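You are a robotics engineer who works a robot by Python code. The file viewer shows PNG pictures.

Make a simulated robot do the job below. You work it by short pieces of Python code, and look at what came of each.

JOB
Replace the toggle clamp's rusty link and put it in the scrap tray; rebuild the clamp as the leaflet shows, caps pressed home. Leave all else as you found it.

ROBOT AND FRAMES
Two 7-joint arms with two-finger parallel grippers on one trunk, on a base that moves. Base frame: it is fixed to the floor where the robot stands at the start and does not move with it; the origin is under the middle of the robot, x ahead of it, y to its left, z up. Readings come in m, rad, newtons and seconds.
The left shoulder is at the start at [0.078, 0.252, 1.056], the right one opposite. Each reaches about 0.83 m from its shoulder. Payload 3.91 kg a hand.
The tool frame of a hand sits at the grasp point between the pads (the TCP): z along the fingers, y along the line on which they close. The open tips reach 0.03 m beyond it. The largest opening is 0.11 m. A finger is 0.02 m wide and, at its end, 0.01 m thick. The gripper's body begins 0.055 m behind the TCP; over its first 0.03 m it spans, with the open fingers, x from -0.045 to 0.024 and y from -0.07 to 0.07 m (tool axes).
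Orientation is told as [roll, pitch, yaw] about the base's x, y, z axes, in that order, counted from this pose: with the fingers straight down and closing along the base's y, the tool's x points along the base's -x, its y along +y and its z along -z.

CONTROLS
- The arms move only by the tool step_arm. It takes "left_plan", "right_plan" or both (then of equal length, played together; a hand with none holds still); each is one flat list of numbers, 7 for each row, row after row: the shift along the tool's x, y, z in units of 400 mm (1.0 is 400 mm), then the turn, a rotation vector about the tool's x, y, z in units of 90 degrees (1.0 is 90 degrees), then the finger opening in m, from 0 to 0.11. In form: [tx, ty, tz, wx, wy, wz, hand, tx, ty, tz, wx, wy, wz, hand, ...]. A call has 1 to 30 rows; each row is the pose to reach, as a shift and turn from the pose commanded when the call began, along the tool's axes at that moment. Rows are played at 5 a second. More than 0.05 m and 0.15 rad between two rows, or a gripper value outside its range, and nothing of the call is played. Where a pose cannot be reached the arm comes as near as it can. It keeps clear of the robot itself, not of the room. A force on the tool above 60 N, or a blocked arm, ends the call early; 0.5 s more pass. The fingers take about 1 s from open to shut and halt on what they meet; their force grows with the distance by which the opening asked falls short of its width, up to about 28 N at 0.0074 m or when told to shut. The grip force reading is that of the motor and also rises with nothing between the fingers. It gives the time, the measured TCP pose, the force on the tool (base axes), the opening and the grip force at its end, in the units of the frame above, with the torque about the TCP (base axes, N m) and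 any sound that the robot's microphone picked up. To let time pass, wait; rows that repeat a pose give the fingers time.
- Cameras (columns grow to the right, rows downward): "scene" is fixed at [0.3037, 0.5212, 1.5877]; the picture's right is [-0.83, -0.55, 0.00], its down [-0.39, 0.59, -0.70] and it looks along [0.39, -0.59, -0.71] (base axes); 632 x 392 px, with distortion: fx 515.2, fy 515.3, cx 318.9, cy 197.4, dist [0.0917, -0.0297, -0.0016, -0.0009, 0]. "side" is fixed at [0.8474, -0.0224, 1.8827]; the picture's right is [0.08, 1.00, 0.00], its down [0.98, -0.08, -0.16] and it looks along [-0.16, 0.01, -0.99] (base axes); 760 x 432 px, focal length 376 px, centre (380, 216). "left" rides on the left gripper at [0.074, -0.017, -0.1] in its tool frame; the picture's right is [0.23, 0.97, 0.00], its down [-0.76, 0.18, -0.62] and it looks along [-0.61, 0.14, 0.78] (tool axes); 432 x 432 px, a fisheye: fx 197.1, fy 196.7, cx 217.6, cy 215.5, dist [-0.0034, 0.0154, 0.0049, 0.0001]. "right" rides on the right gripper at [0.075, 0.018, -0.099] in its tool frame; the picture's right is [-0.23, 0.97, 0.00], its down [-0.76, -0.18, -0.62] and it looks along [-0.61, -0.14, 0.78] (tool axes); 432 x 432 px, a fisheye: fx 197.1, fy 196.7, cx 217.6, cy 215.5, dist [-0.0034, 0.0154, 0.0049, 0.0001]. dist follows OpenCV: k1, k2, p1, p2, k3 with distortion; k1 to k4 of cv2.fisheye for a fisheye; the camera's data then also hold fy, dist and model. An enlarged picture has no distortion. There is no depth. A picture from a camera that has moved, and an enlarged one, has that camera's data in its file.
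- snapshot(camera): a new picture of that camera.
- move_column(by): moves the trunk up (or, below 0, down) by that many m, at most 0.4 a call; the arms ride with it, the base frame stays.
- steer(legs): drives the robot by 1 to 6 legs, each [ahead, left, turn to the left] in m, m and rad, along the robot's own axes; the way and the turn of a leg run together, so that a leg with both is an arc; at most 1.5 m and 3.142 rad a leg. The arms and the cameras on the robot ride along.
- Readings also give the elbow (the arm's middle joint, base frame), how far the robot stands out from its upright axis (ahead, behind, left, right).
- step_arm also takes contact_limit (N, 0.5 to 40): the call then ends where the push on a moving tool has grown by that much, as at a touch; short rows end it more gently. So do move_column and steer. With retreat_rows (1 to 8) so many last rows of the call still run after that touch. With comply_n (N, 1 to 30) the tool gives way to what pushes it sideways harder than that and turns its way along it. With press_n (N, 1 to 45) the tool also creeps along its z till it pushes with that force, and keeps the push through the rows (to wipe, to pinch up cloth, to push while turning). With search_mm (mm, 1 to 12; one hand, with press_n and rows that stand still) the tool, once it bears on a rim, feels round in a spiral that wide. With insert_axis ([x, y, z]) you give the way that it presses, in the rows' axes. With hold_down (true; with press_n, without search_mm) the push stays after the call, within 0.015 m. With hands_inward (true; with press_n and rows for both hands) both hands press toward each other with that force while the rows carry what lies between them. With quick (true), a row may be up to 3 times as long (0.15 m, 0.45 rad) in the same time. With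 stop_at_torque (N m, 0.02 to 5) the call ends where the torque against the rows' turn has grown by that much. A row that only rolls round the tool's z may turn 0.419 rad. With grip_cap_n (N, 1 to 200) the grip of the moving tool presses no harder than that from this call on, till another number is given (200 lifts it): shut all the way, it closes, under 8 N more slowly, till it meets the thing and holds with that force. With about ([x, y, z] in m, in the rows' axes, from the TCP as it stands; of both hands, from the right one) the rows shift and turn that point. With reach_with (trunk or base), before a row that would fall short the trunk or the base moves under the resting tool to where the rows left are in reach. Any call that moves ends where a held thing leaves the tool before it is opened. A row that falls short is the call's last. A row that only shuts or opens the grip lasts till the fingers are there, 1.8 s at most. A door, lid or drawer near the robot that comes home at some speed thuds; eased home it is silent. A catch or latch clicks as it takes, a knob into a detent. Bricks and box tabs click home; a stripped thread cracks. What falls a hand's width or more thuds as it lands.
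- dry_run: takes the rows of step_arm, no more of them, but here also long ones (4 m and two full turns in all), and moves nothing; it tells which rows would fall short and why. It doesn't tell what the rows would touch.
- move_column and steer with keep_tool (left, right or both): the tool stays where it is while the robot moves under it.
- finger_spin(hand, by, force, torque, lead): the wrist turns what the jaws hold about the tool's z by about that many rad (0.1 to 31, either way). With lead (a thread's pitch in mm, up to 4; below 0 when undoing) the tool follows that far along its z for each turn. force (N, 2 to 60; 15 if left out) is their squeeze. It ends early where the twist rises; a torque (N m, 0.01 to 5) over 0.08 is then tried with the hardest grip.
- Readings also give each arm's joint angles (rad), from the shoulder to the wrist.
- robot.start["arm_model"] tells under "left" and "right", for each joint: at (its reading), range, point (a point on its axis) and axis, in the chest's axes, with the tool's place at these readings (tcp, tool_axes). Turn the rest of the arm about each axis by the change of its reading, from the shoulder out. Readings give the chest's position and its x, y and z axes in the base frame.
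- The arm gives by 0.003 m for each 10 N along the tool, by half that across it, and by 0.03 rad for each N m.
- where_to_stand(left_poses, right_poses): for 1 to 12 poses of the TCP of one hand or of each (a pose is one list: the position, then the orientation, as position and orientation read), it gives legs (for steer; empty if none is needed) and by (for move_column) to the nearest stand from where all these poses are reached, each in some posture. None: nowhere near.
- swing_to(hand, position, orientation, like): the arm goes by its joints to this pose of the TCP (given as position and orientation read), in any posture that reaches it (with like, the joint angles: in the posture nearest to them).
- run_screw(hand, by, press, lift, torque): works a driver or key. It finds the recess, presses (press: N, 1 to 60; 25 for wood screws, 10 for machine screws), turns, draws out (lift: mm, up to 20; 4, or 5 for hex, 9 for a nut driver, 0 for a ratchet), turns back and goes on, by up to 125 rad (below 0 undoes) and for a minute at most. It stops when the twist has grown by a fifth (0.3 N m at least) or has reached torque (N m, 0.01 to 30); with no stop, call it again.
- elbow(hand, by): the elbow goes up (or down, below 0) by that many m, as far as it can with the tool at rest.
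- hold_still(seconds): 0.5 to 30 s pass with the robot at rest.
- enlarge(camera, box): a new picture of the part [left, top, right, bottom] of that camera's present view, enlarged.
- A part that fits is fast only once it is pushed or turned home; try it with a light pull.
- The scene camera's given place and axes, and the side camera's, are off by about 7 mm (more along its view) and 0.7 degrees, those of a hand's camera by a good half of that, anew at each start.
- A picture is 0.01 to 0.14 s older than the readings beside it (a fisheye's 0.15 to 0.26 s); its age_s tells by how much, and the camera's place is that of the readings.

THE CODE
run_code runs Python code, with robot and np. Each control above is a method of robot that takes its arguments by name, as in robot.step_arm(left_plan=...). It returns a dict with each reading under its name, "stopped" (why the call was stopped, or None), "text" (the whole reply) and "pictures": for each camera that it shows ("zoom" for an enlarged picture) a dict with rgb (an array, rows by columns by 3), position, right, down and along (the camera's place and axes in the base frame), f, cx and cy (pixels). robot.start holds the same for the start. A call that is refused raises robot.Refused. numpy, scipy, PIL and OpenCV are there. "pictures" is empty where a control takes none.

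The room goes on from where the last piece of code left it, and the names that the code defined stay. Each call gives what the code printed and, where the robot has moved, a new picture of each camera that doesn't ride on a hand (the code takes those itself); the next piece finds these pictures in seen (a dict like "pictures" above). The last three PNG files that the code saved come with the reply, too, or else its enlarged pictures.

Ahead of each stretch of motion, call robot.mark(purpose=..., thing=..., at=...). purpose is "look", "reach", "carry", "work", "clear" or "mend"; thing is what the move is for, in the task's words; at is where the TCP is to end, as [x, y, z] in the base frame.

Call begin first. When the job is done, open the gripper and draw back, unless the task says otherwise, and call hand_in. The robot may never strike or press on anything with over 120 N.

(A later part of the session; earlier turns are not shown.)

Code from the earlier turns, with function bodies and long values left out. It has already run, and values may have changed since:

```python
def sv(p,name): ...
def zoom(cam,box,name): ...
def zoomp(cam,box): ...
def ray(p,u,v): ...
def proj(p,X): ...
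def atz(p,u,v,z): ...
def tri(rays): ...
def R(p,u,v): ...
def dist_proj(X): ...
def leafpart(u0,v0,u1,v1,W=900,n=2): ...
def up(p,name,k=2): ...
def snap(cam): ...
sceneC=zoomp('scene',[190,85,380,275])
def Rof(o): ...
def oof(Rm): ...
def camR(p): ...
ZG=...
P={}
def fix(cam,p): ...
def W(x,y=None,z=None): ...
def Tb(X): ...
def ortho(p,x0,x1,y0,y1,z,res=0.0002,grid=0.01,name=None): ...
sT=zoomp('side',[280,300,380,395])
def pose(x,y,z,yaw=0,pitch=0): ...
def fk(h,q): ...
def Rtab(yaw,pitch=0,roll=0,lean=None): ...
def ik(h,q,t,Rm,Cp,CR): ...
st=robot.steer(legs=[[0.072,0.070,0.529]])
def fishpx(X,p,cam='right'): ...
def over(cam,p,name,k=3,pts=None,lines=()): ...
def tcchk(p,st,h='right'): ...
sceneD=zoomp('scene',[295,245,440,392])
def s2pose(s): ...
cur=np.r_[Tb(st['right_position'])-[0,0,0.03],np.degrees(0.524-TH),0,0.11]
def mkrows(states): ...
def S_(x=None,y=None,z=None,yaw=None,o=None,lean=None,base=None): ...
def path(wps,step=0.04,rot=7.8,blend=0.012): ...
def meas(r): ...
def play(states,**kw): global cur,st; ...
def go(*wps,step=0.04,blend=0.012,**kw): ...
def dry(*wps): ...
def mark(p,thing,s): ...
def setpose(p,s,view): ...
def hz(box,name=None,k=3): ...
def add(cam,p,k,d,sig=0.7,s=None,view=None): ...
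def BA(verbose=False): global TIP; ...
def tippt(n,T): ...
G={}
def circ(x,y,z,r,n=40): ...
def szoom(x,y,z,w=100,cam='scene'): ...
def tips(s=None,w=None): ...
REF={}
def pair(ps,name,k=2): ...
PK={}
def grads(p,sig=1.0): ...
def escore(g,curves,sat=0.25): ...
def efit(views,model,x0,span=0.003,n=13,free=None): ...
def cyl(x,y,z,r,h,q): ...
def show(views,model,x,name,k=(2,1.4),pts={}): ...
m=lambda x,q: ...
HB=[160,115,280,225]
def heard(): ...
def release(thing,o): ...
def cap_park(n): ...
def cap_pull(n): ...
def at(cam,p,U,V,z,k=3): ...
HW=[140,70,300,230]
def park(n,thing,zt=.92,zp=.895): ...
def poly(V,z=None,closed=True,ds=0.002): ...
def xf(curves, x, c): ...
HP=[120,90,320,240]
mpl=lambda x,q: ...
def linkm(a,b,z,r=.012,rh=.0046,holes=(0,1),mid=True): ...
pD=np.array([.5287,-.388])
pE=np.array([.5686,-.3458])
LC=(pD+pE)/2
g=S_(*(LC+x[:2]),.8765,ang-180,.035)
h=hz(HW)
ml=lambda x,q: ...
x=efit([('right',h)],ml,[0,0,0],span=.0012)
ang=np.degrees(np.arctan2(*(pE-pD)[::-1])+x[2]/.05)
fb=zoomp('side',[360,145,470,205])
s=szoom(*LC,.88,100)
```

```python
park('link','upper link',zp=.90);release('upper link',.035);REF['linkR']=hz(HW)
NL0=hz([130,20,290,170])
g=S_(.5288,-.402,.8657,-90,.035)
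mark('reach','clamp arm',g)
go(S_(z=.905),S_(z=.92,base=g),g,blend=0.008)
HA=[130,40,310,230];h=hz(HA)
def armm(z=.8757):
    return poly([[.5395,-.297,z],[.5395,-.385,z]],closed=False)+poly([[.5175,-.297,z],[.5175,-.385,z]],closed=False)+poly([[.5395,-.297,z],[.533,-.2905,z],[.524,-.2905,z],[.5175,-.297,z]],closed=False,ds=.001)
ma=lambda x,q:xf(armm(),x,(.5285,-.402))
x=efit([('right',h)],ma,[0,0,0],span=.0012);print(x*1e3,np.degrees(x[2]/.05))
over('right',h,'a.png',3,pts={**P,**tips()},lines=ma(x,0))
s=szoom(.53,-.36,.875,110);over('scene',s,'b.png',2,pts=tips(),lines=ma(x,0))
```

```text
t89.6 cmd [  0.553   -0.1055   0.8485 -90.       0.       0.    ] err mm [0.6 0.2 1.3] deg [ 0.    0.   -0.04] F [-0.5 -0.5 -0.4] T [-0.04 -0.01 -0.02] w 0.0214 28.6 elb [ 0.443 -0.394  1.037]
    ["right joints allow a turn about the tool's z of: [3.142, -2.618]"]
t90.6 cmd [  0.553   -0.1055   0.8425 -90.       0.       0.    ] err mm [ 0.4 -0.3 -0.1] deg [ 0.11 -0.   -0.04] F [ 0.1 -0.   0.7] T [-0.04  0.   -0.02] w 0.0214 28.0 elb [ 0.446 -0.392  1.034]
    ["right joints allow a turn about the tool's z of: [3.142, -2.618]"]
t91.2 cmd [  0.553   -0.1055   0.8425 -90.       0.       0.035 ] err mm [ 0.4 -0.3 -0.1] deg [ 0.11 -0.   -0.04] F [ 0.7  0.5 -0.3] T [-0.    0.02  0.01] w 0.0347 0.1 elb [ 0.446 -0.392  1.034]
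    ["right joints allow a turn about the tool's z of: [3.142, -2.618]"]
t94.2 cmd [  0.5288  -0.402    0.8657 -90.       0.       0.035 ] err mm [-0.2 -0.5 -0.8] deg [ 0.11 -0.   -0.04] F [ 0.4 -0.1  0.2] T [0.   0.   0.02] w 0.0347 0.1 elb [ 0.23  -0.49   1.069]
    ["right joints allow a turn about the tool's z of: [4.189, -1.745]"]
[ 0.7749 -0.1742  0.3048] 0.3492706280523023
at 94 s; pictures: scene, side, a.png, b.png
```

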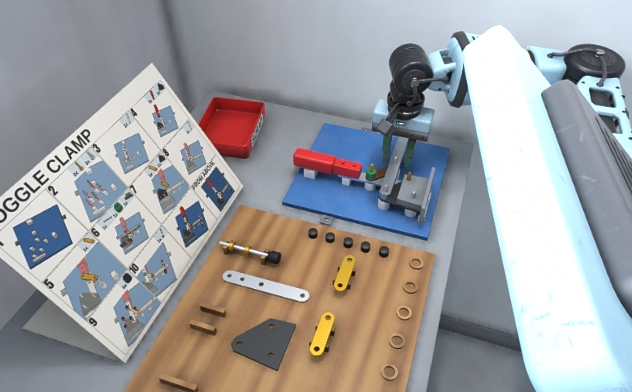

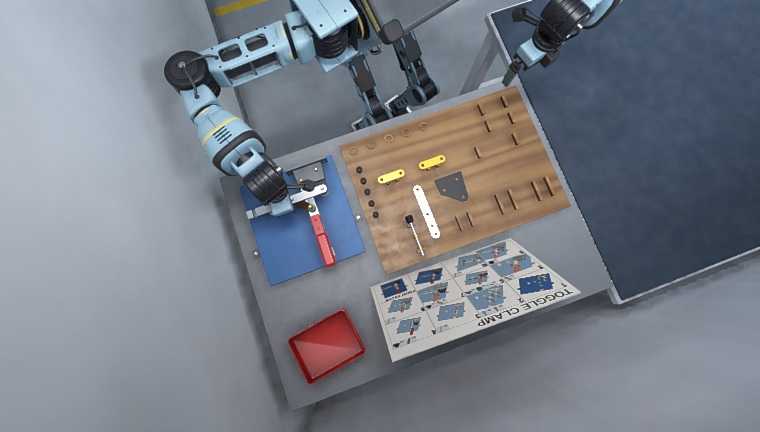

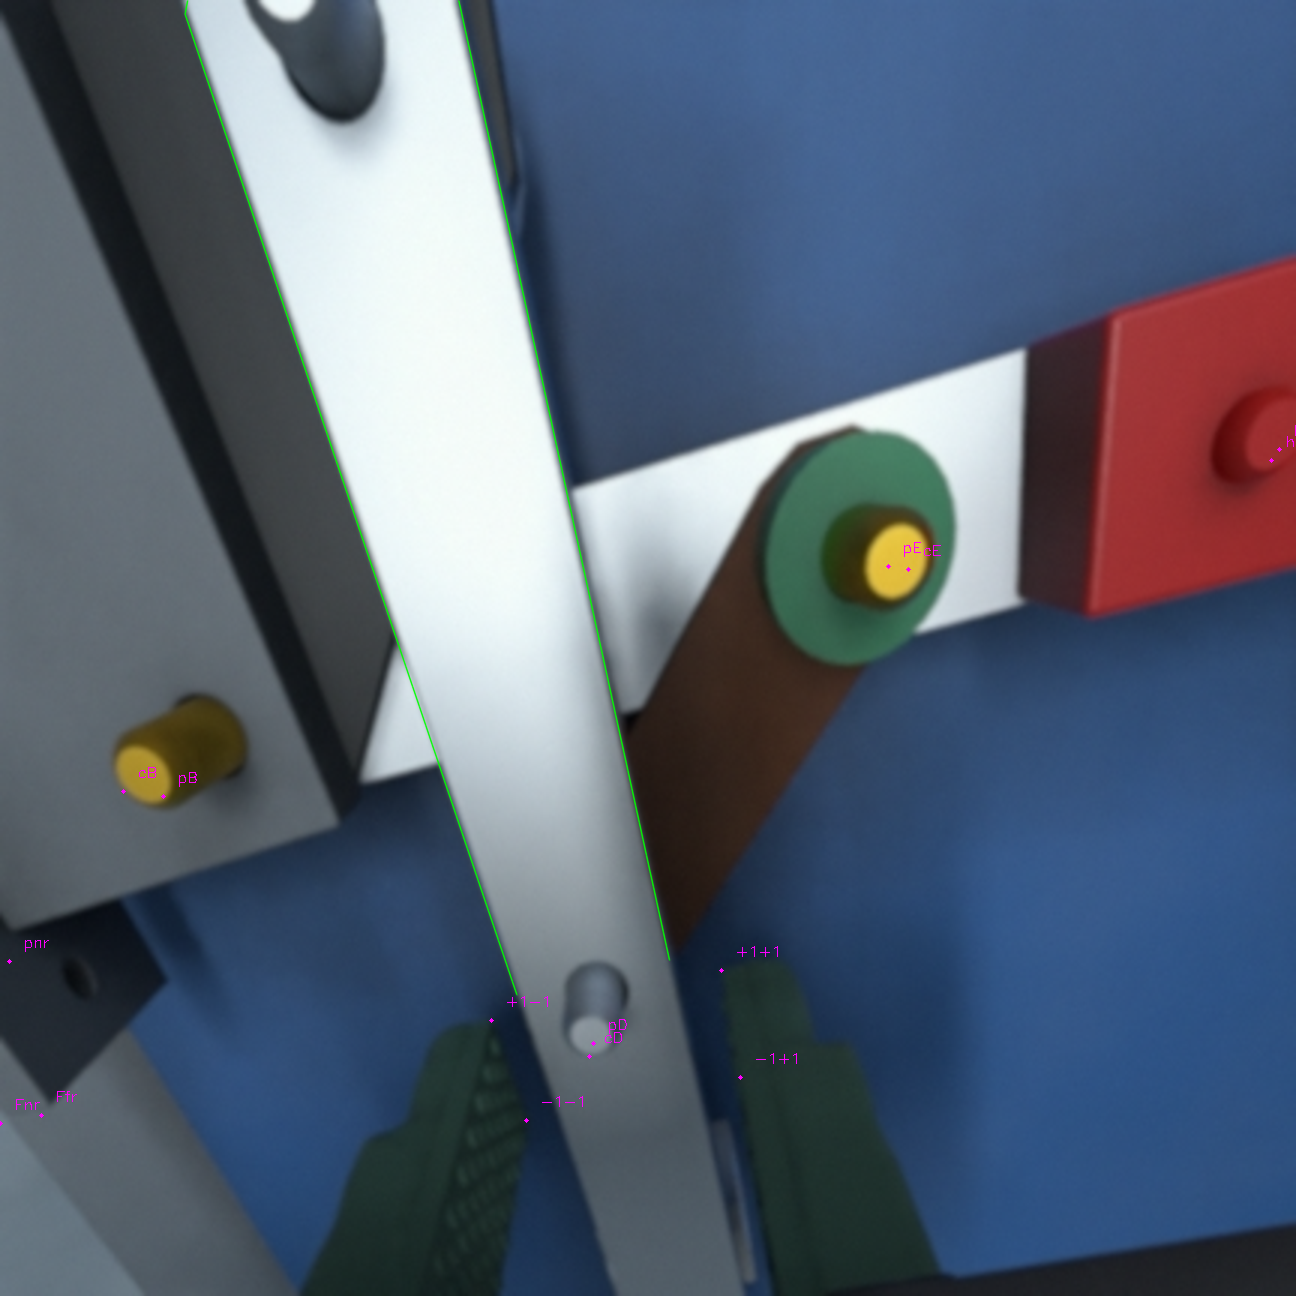

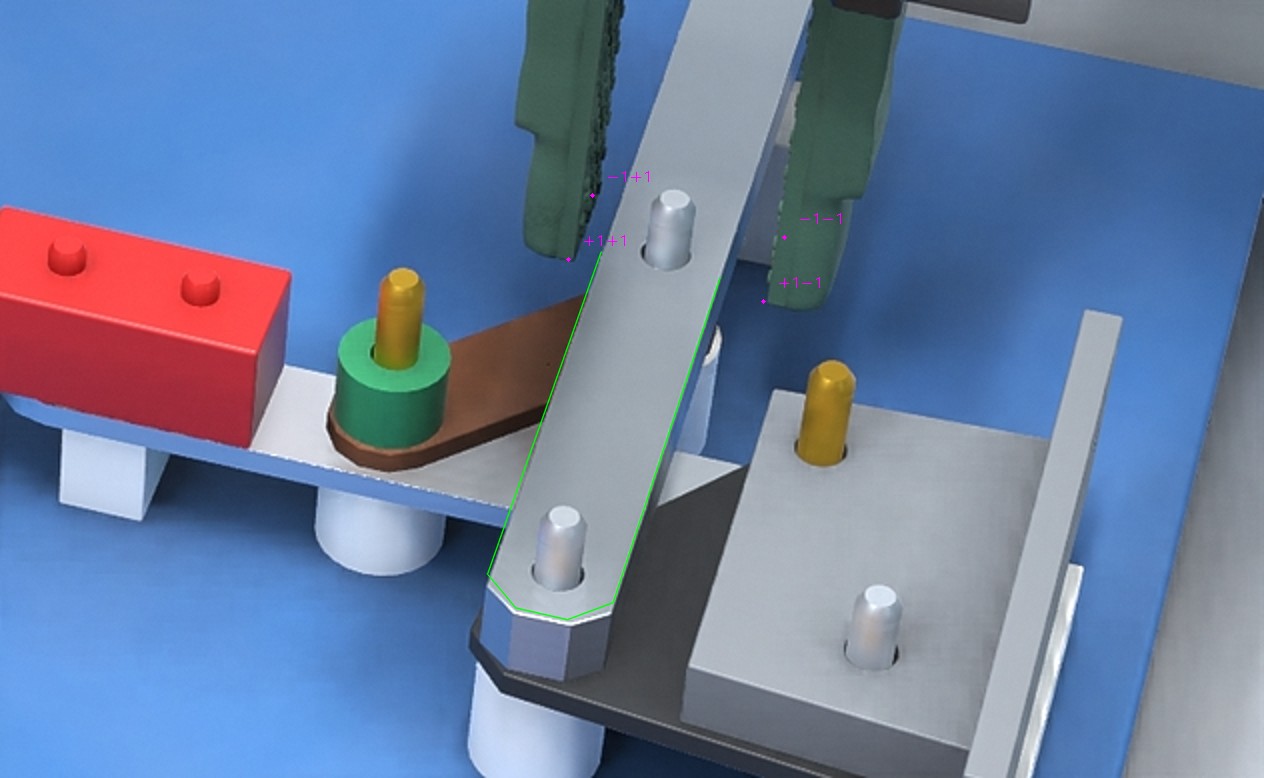

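```python
add('right',h,3,dict(qB=(144,774),qE=(897,561),qD=(590,1034)))
add('scene',s,2,dict(qB=(832,371),qE=(403,279),qD=(674,200),qC=(565,516),qA=(880,596)))
add('scene',s,2,{'tip+1+1_0.0348':(570,260),'tip+1-1_0.0348':(768,303)},s=cur,view=h['view'])
for n in 'ABCDE':P['q'+n]=P['p'+n].copy()
ZG['pl']+=['qA','qC','qD'];ZG['ph']+=['qB','qE'];sArm=s
G['arm']=S_(x=.5291,yaw=-89.7,o=0);play([G['arm']]);HA=[130,30,310,230];REF['arm0']=hz(HA)
PK['arm']=S_(.492,-.01,.8273,-89.7,0)
mark('carry','clamp arm',PK['arm'])
go(S_(z=.90),step=0.01,contact_limit=10)
REF['arm1']=hz(HA);s=szoom(.53,-.36,.875,110)
pair([REF['arm0'],REF['arm1']],'a.png',1.6);over('scene',s,'b.png',2,pts={k:P[k] for k in P if k[0]=='q'})
```

```text
t94.9 cmd [  0.5291  -0.402    0.8657 -89.7      0.       0.    ] err mm [ 1.  -1.2 -1.4] deg [ 0.11 -0.06  0.12] F [-0.8  0.1 -0.3] T [ 0.04  0.02 -0.03] w 0.0219 27.9 elb [ 0.232 -0.488  1.069]
    ["right joints allow a turn about the tool's z of: [4.189, -1.745]"]
t96.9 cmd [  0.5291  -0.402    0.9    -89.7      0.       0.    ] err mm [ 1.6  0.5 -1.2] deg [ 0.12 -0.06  0.23] F [ 0.8 -0.  -4.1] T [-0.01  0.    0.05] w 0.0219 28.1 elb [ 0.238 -0.486  1.069]
    ["right joints allow a turn about the tool's z of: [4.189, -1.745]"]
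at 97 s; pictures: scene, side, a.png, b.png
```

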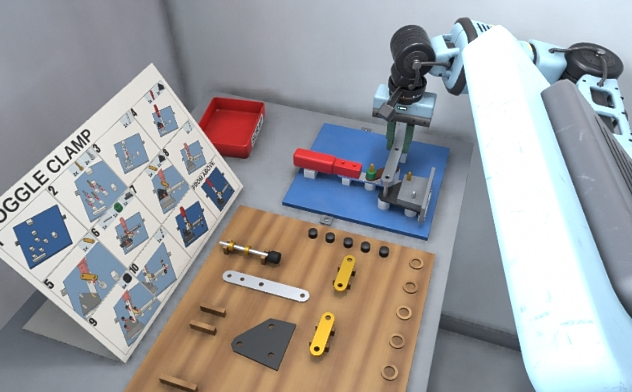

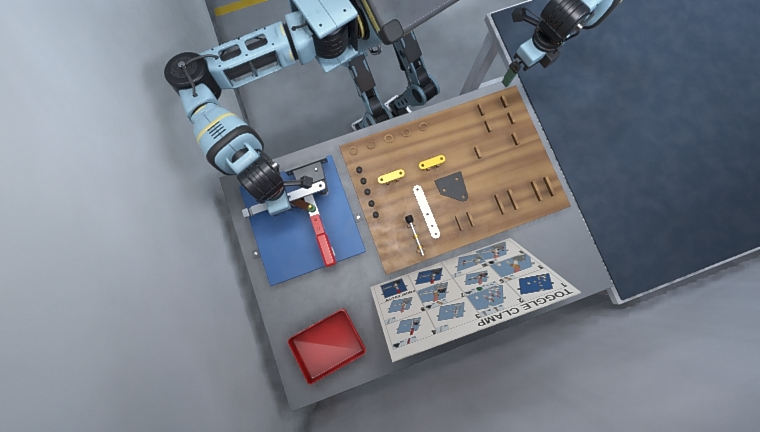

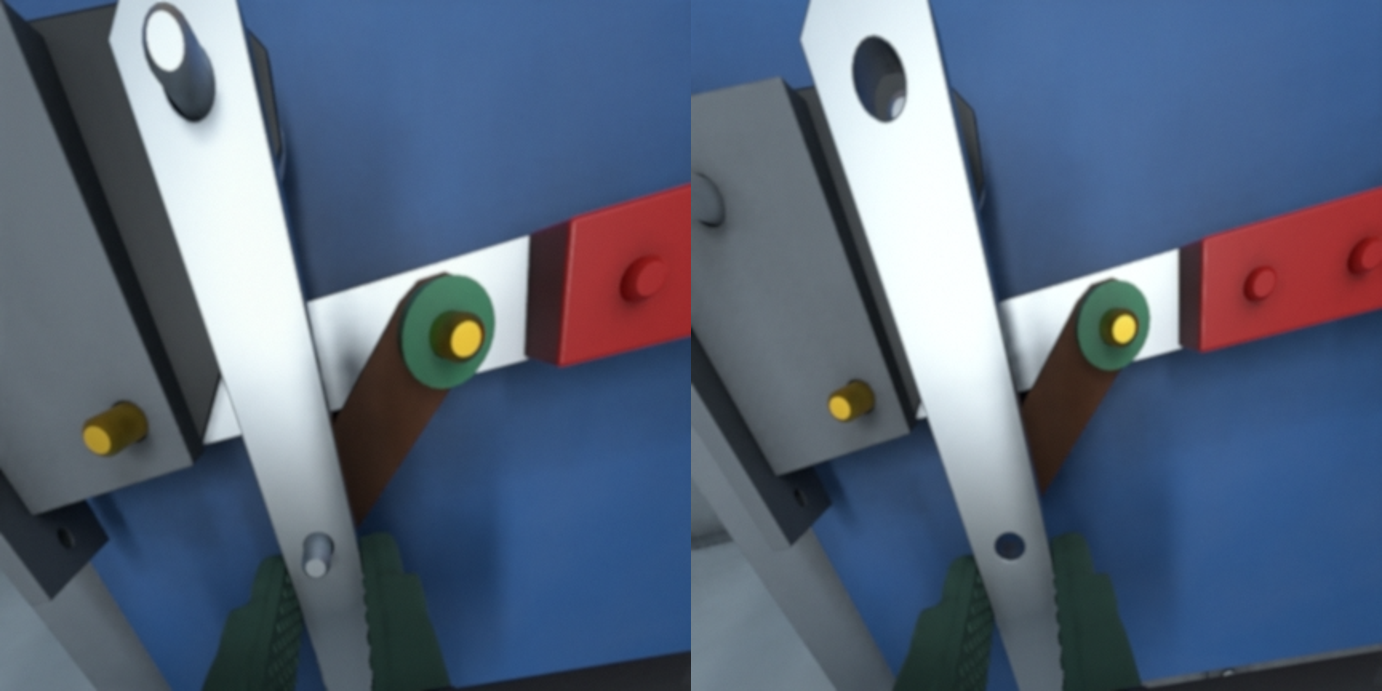

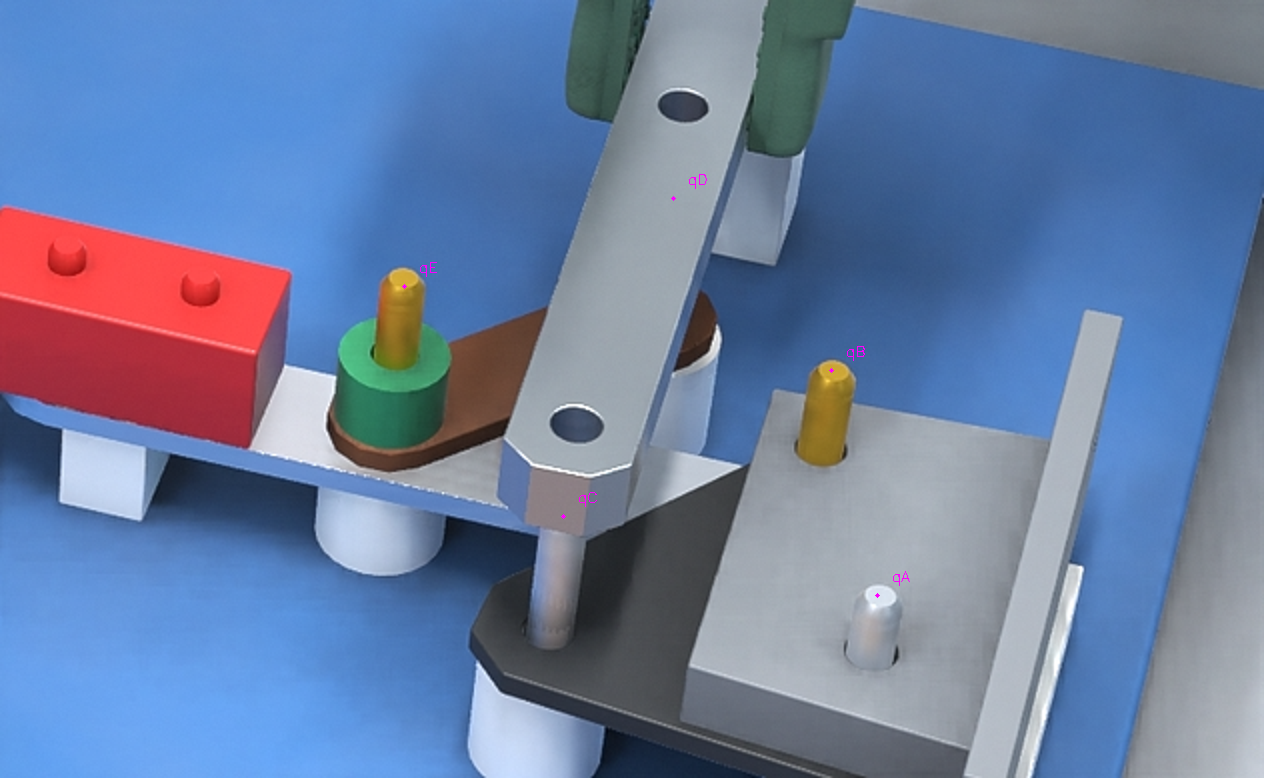

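```python
park('arm','clamp arm',zp=.90);release('clamp arm',.035);REF['armR']=hz(HA)
sS=szoom(.53,-.36,.875,110)
g=S_(.5692,-.3452,.8657,-160,.031)
mark('reach','spacer',g)
go(S_(z=.90),S_(z=.92,base=g),g,blend=0.008)
h=hz(HB);msp=lambda x,q:[circ(x[0],x[1],.8757,.01,60)]
x=efit([('right',h)],msp,cur[:2],span=.002);print(x)
show([('right',h),('scene',szoom(.55,-.36,.87,100))],msp,x,'a.png',pts=tips())
BA();print({n:Tb(P[n]) for n in ('qA','qB','qC','qD','qE','h1b','p1','af','Wnr','n1','n2','cA','Bnr')})
```

```text
t100.2 cmd [  0.492   -0.01     0.8333 -89.7      0.       0.    ] err mm [ 0.9  0.3 -1.7] deg [ 0.   -0.06  0.23] F [ 0.1 -0.1 -5.3] T [-0.03 -0.02 -0.01] w 0.0219 27.8 elb [ 0.501 -0.316  1.021]
    ["right joints allow a turn about the tool's z of: [2.793, -3.142]"]
t101.0 cmd [  0.492   -0.01     0.8273 -89.7      0.       0.    ] err mm [-0.3 -0.8  0.6] deg [ 0.12 -0.06  0.23] F [-2.3 -0.3 -0.3] T [ 0.05 -0.01  0.02] w 0.0219 28.4 elb [ 0.501 -0.319  1.02 ]
    ["right joints allow a turn about the tool's z of: [2.793, -3.142]"]
t102.0 cmd [  0.492   -0.01     0.8273 -89.7      0.       0.035 ] err mm [-0.2 -0.7  0.7] deg [ 0.23 -0.06  0.23] F [-0.6  0.1 -0.5] T [ 0.02 -0.01  0.03] w 0.0348 0.0 elb [ 0.501 -0.319  1.02 ]
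    ["right joints allow a turn about the tool's z of: [2.793, -3.142]"]
t106.2 cmd [   0.5692   -0.3452    0.8657 -160.        0.        0.031 ] err mm [ 0.2 -0.2 -1.2] deg [-0.18 -0.19  0.06] F [-0.3  0.2  0.4] T [-0.03  0.03 -0.01] w 0.032 0.1 elb [ 0.292 -0.479  1.064]
    ["right joints allow a turn about the tool's z of: [2.793, -3.142]"]
[ 0.5692 -0.3455]
view 0 [ 0.6  0.1 -0.3] [ 0.3 -1.3  0.5]
view 1 [0.4 0.3 0.2] [ 0.7 -0.3  0.8]
view 2 [-0.1 -0.  -0.2] [-0.   0.1  0.1]
view 40 [-0.3 -0.1  0.4] [-0.1  0.5 -0. ]
view 5 [-0.3  0.   0.1] [0.  0.4 0. ]
view 61 [-0.2 -0.4 -0.1] [ 0.   0.3 -0.1]
view preleft [-0.6 -1.5  1.2] [-1.  -0.1 -1.1]
view preright [0.4 1.7 0. ] [-1.7  0.6 -0.6]
rms 0.5396498001706029 TIP [0.0094 0.0309] [0.0001 0.0001]
scene [ 0.0058  0.0047 -0.0008 -0.0021 -0.0038 -0.0071] [0.0017 0.0015 0.0015 0.0015 0.0017 0.0012]
side [ 0.0048 -0.002  -0.001   0.0033  0.0034 -0.0028] [0.0024 0.0027 0.0014 0.0026 0.0022 0.0012]
left [ 0.0038 -0.0001 -0.0026 -0.0006 -0.0052  0.0016] [0.0006 0.0008 0.0005 0.0048 0.0034 0.0021]
right [ 0.0016  0.0064  0.0049 -0.0073 -0.0056 -0.0024] [0.0003 0.0004 0.0004 0.0026 0.0019 0.0014]
  out 126 tip-1+1_0.0505 scene [ 0.3392 -2.787 ]
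{'qA': array([ 0.4739, -0.2995,  0.8893]), 'qB': array([ 0.4923, -0.3461,  0.8944]), 'qC': array([ 0.5285, -0.3014,  0.8893]), 'qD': array([ 0.5288, -0.3873,  0.8893]), 'qE': array([ 0.5685, -0.3456,  0.8944]), 'h1b': array([ 0.605 , -0.3456,  0.886 ]), 'p1': array([ 0.5332, -0.2888,  0.8809]), 'af': array([ 0.5395, -0.5156,  0.8768]), 'Wnr': array([ 0.4089, -0.2165,  0.8256]), 'n1': array([ 0.5529, -0.0113,  0.8471]), 'n2': array([0.5528, 0.0465, 0.8471]), 'cA': array([ 0.4738, -0.2995,  0.8935]), 'Bnr': array([ 0.4297, -0.5262,  0.8313])}
at 106 s; pictures: scene, side, a.png
```

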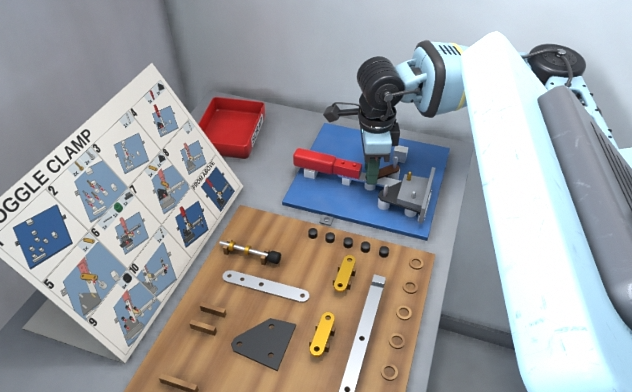

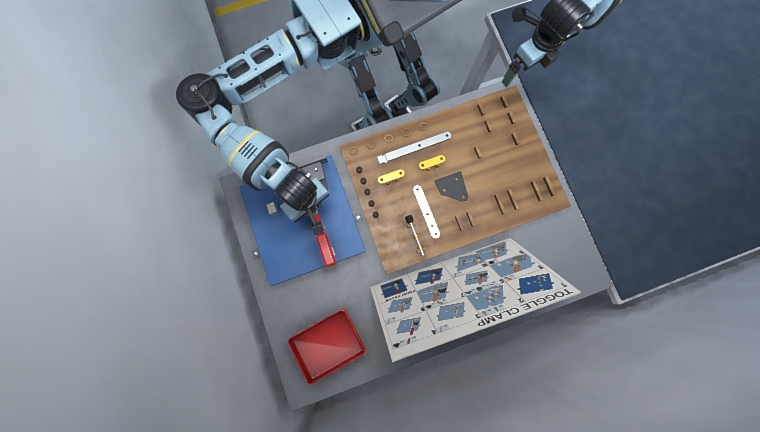

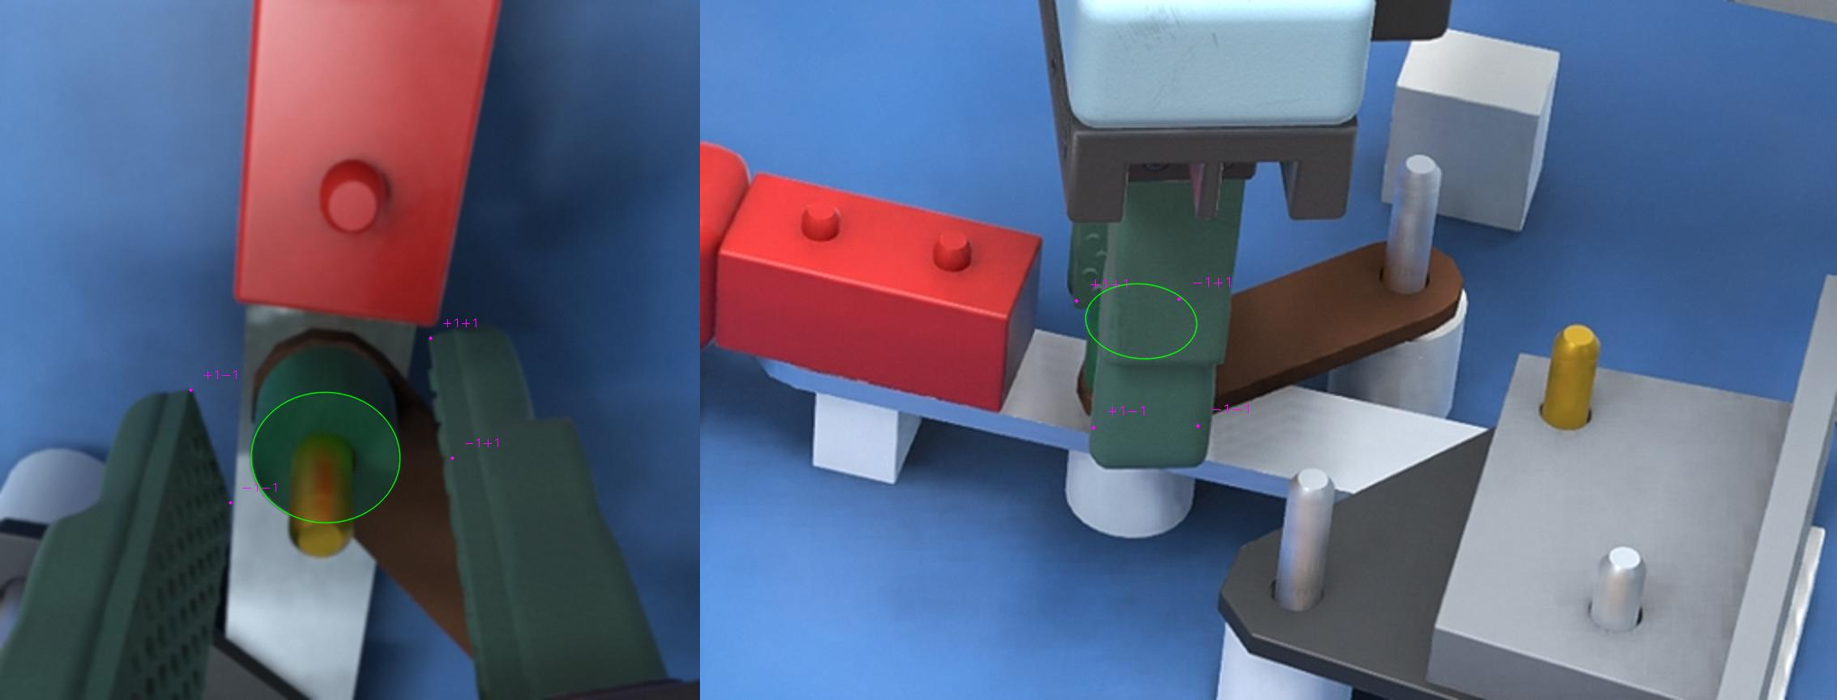

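```python
G['spacer']=S_(x[0],x[1],o=0);play([G['spacer']]);REF['spacer0']=hz(HB)
PK['spacer']=S_(.682,-.185,.8273,-160,0)
mark('carry','spacer',PK['spacer'])
go(S_(z=.902),step=0.012,contact_limit=5)
assert not st['stopped'] and st['right_force'][2]>-1.8
REF['spacer1']=hz(HB);s1=szoom(.55,-.36,.87,100)
park('spacer','spacer',zt=.925,zp=.905);release('spacer',.031);REF['spacerR']=hz(HB)
g=S_(.5493,-.3662,.8595,-133.5,.035)
mark('reach','rusty link',g)
go(S_(z=.905),S_(z=.92,base=g),S_(z=.865,base=g),blend=0.008)
play([S_(z=.8615),g],contact_limit=8)
h=hz(HW);ml=lambda x,q:xf(linkm(pD,pE,.8637,r=.0108,holes=()),x,LC)
x=efit([('right',h)],ml,[0,0,0],span=.0012);ang=np.degrees(np.arctan2(*(pE-pD)[::-1])+x[2]/.05);print(LC+x[:2],ang-180)
show([('right',h),('scene',szoom(*LC,.87,100))],ml,x,'a.png',pts=tips())
fT=fix('side',sT);fC=fix('scene',sceneC)
for a,b in (((441,43),(478,249)),((190,185),(545,70)),((287,382),(341,53))):
    X,e=tri([R(fT,*a),R(fC,b[0]/2,b[1]/2)]);print(Tb(X),e[0])
print(Tb(tri([R(fT,303,354),R(fC,352/2,103/2)])[0]))
```

```text
t106.8 cmd [   0.5692   -0.3455    0.8657 -160.        0.        0.    ] err mm [ 0.6  0.5 -0.4] deg [-0.22 -0.08  0.17] F [0.1 0.2 1.1] T [-0.03 -0.01  0.03] w 0.0178 27.6 elb [ 0.292 -0.479  1.064]
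    ["right joints allow a turn about the tool's z of: [2.793, -3.142]"]
t108.8 cmd [   0.5692   -0.3455    0.902  -160.        0.        0.    ] err mm [-0.4 -0.3 -0.5] deg [-0.18 -0.19  0.17] F [ 1.5 -0.9  0.1] T [ 0.04 -0.    0.  ] w 0.0176 28.2 elb [ 0.295 -0.48   1.067]
    ["right joints allow a turn about the tool's z of: [2.793, -3.142]"]
t111.3 cmd [   0.682    -0.185     0.8333 -160.        0.        0.    ] err mm [ 0.7 -0.8 -0.1] deg [-0.22 -0.08  0.17] F [-0.2  0.4 -0.4] T [-0.02 -0.03  0.02] w 0.0176 28.4 elb [ 0.45  -0.389  1.026]
    ["right joints allow a turn about the tool's z of: [2.443, -3.316]"]
t112.0 cmd [   0.682    -0.185     0.8273 -160.        0.        0.    ] err mm [1.2 0.1 1.9] deg [-0.18 -0.19  0.17] F [ 0.2 -0.5  2.7] T [0.01 0.01 0.  ] w 0.0176 28.3 elb [ 0.448 -0.386  1.03 ]
    ["right joints allow a turn about the tool's z of: [2.443, -3.316]"]
t112.6 cmd [   0.682    -0.185     0.8273 -160.        0.        0.031 ] err mm [ 0.1  0.2 -2.2] deg [-0.12 -0.17  0.17] F [-0.1  0.2  0.4] T [0.01 0.02 0.01] w 0.0308 0.0 elb [ 0.447 -0.384  1.029]
    ["right joints allow a turn about the tool's z of: [2.443, -3.316]"]
t115.2 cmd [   0.5493   -0.3662    0.865  -133.5       0.        0.035 ] err mm [ 1.1 -0.3 -2.7] deg [-0.12  0.12 -0.14] F [ 0.7  0.2 -0.5] T [-0.01  0.01  0.01] w 0.0337 0.1 elb [ 0.265 -0.483  1.067]
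    ["right joints allow a turn about the tool's z of: [3.316, -2.618]"]
t115.9 cmd [   0.5493   -0.3662    0.8595 -133.5       0.        0.035 ] err mm [ 1.7  0.3 -1.3] deg [-0.2   0.04 -0.26] F [ 0.2 -0.1 -0.8] T [ 0.02 -0.01  0.01] w 0.0337 0.2 elb [ 0.265 -0.483  1.067]
    ["right joints allow a turn about the tool's z of: [3.316, -2.618]"]
[ 0.5497 -0.366 ] -133.77357968623903
[ 0.8518 -0.3555  0.8583] 0.002668822861979213
[ 0.8787 -0.5154  0.8614] 0.0011780908996040455
[ 1.0006 -0.4965  0.8588] 0.00011719382734085875
[ 0.9949 -0.4906  0.8281]
at 116 s; pictures: scene, side, a.png
```

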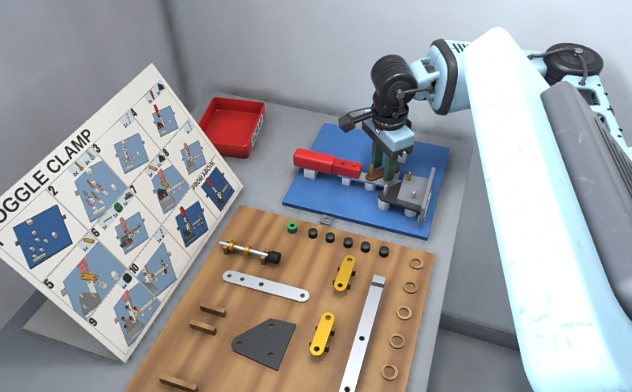

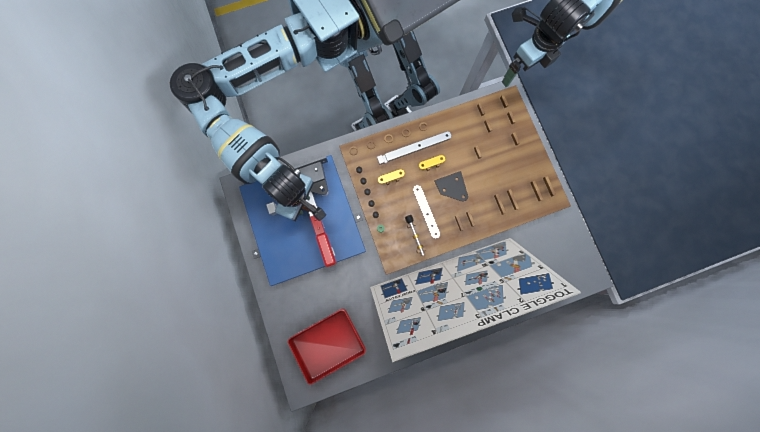

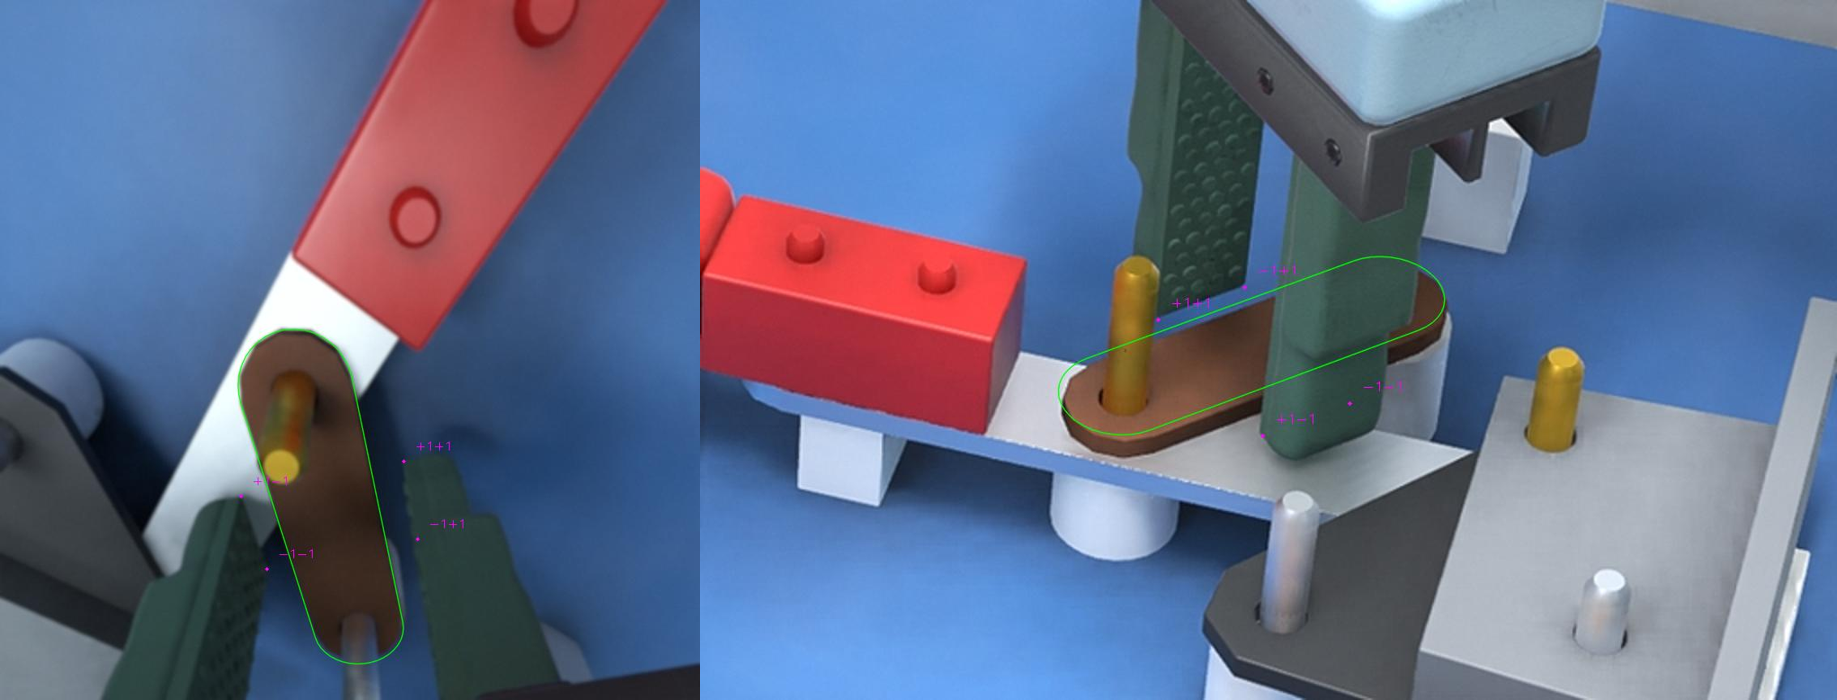

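```python
G['rusty']=S_(.5495,-.3661,yaw=-133.6,o=0);play([G['rusty']]);REF['rusty0']=hz(HW)
TRAY=S_(.925,-.42,.84,-110,0,lean=33)
mark('carry','rusty link',TRAY)
go(S_(z=.871),step=0.008,contact_limit=5)
REF['rusty1']=hz(HW);s=szoom(*LC,.87,100)
pair([REF['rusty0'],REF['rusty1']],'a.png',1.6);over('scene',s,'b.png',2,pts={k:P[k] for k in P if k[0]=='q'})
```

```text
t116.5 cmd [   0.5495   -0.3661    0.8595 -133.6       0.        0.    ] err mm [ 1.5  0.1 -1.5] deg [-0.2   0.04 -0.16] F [ 0.2  0.1 -0.4] T [0.01 0.02 0.01] w 0.0218 27.9 elb [ 0.265 -0.483  1.067]
    ["right joints allow a turn about the tool's z of: [3.316, -2.618]"]
t117.8 cmd [   0.5495   -0.3661    0.871  -133.6       0.        0.    ] err mm [-0.8 -0.6 -0.9] deg [-0.16  0.08 -0.04] F [-0.5  0.  -0.4] T [ 0.    0.01 -0.01] w 0.0218 28.0 elb [ 0.265 -0.486  1.068]
    ["right joints allow a turn about the tool's z of: [3.316, -2.618]"]
at 118 s; pictures: scene, side, a.png, b.png
```

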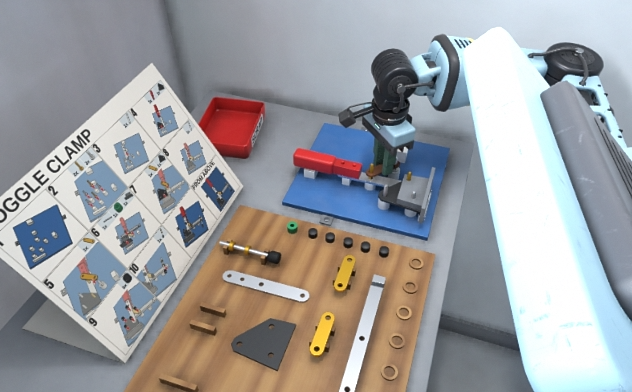

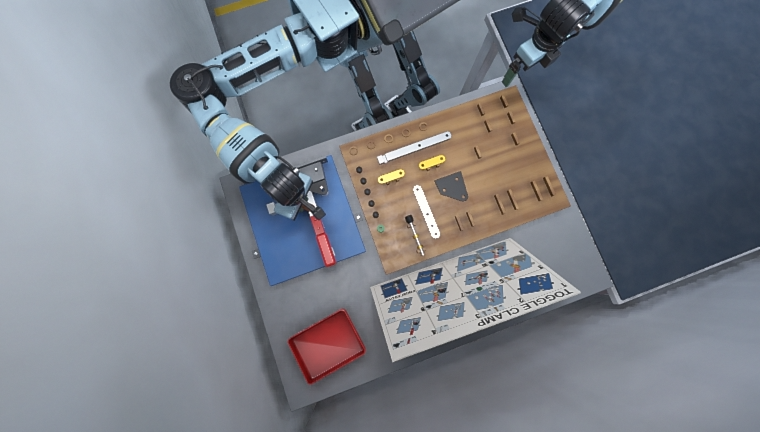

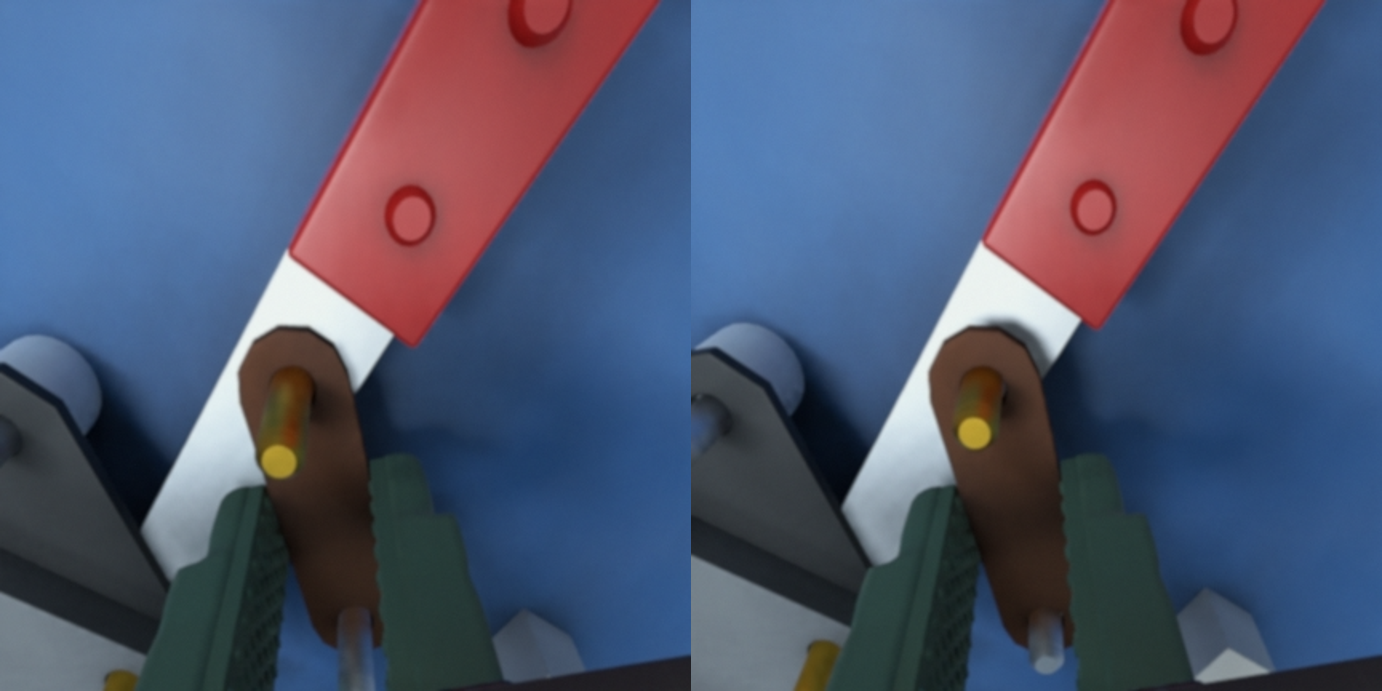

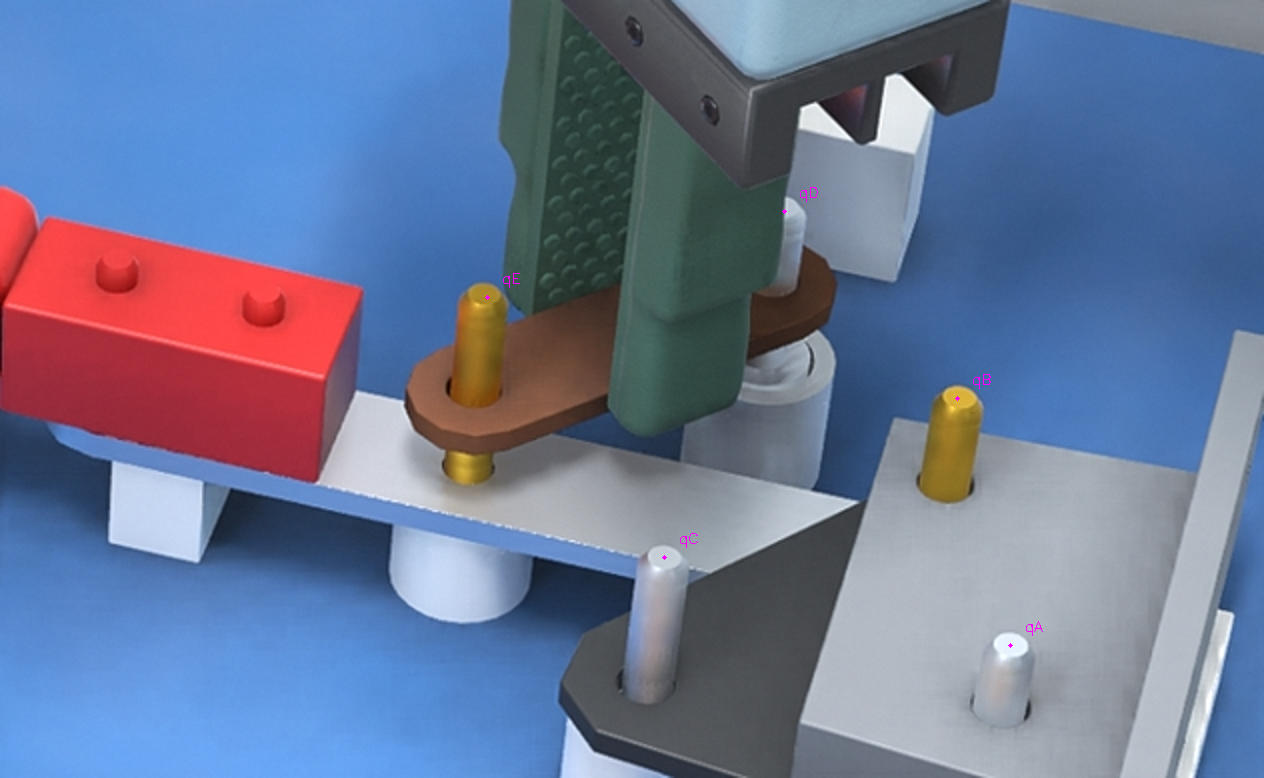

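```python
go(S_(z=.90),step=0.012,contact_limit=5)
REF['rusty2']=hz(HW);sR=szoom(*LC,.87,100)
over('scene',sR,'b.png',2,pts={k:P[k] for k in P if k[0]=='q'})
for ln in (24,28,32,36):
    T=S_(.915,-.42,.845,-133.6,0,lean=ln);print(ln);dry(S_(z=.93),S_(z=.905,base=T),T)
```

```text
t119.5 cmd [   0.5495   -0.3661    0.9    -133.6       0.        0.    ] err mm [ 0.7 -0.1 -0.2] deg [-0.12 -0.04 -0.16] F [-0.2 -0.4 -0.9] T [ 0.01  0.02 -0.04] w 0.0218 28.5 elb [ 0.269 -0.48   1.067]
    ["right joints allow a turn about the tool's z of: [3.316, -2.618]"]
24
right hand would fall short: row 2, 3 (row 2: the arm is stretched; short by 0.029 m and 0.035 rad; no clear posture reaches the last pose from here; it does with the base 0.1 m ahead and 0.0 to the left; it does with the tool turned by [0.14, -0.506, 0.07] rad about the base axes; with reach_with the robot looks for a place from which the rows are in reach)
28
right hand would fall short: row 2, 3 (row 2: the arm is stretched; short by 0.01 m and 0.017 rad; the last pose is in reach with the trunk moved by -0.05 m; with reach_with the robot looks for a place from which the rows are in reach)
32
every row is in reach
36
every row is in reach
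at 120 s; pictures: scene, side, b.png
```

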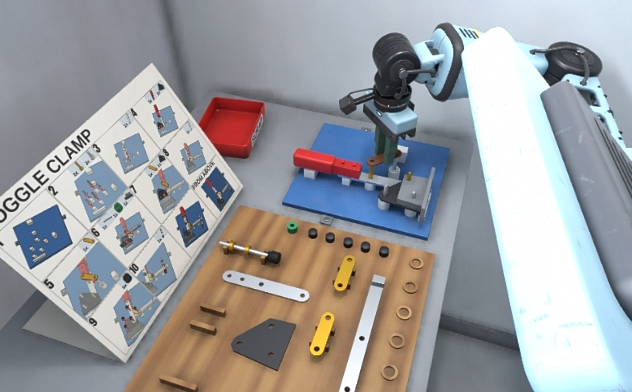

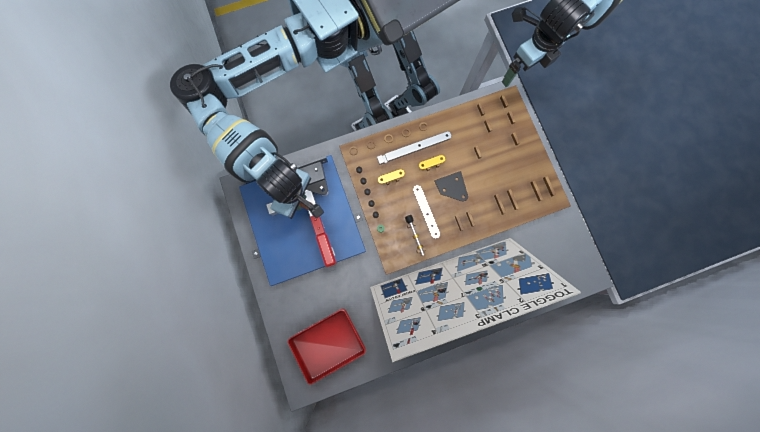

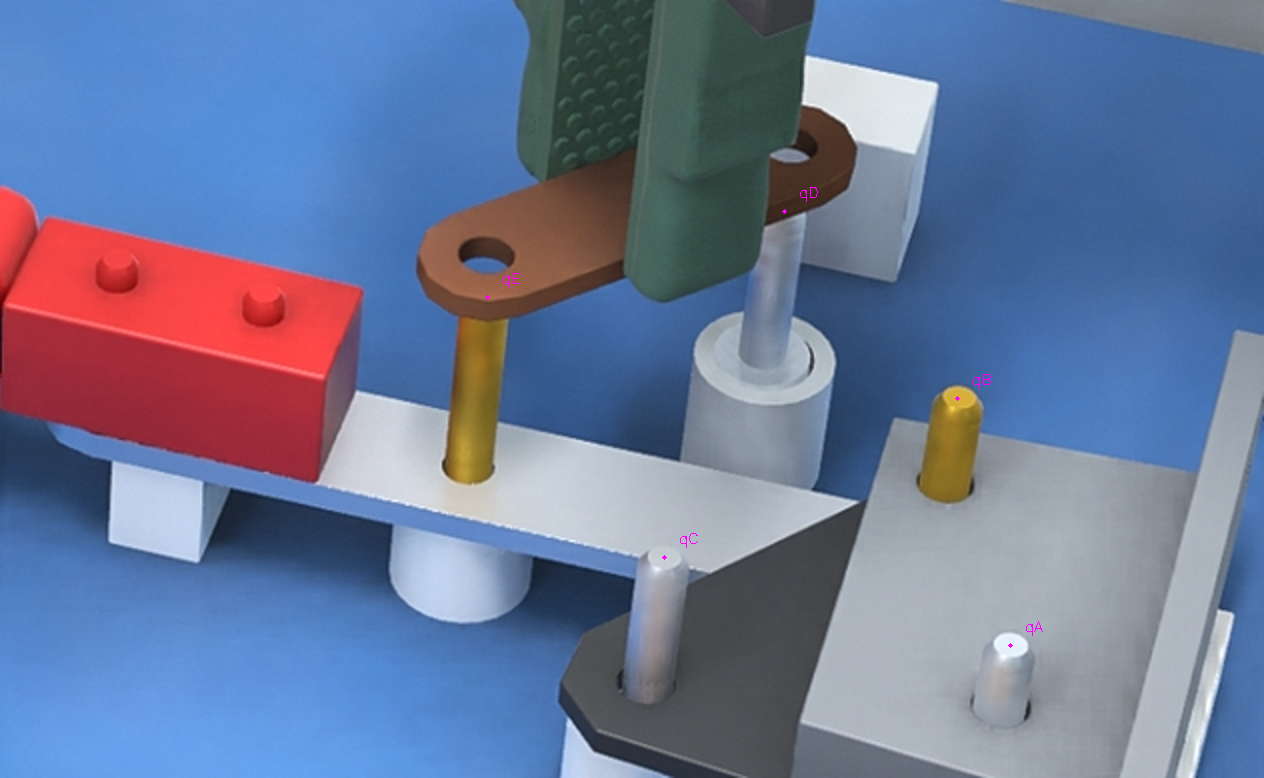

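```python
def boxpts(x,y,z): return np.stack(np.meshgrid(*[np.linspace(a,b,12) for a,b in(x,y,z)]),-1).reshape(-1,3)
def clear_tray(T,o):
    pts=np.concatenate([boxpts((-.01,.01),(sg*o/2,sg*(o/2+.011)),(.015,.03)) for sg in(1,-1)]+[boxpts((-.0115,.0115),(sg*o/2,sg*(o/2+.016)),(-.055,.015)) for sg in(1,-1)]+[boxpts((-.045,.024),(-.07,.07),(-.10,-.035))])
    t,Rm=s2pose(T);Q=Tb(pts@Rm.T+t);n=np.array([.986,.166]);d=(Q[:,:2]-[.8518,-.3555])@n
    return np.min(np.hypot(np.maximum(np.abs(d-.002)-.004,0),np.maximum(Q[:,2]-.861,0))),Q[:,2].min()
TRAY=S_(.922,-.418,.846,-133.6,0,lean=35)
c=clear_tray(TRAY,.032);print(c)
way=[S_(z=.935),S_(.80,-.41,.925,lean=26),S_(z=.90,base=TRAY),S_(z=.86,base=TRAY)]
r=robot.dry_run(right_plan=mkrows(way+[TRAY]))['text'];print(r)
if c[0]>.006 and 'every' in r:
    mark('carry','rusty link',TRAY)
    go(*way);go(TRAY,step=.015,contact_limit=4)
    pair([hz([100,80,330,260]),szoom(.9,-.42,.86,120)],'a.png',1.6)
```

```text
(np.float64(0.0026425029671756084), np.float64(0.8295123824277596))
every row is in reach
at 120 s; pictures: scene, side
```

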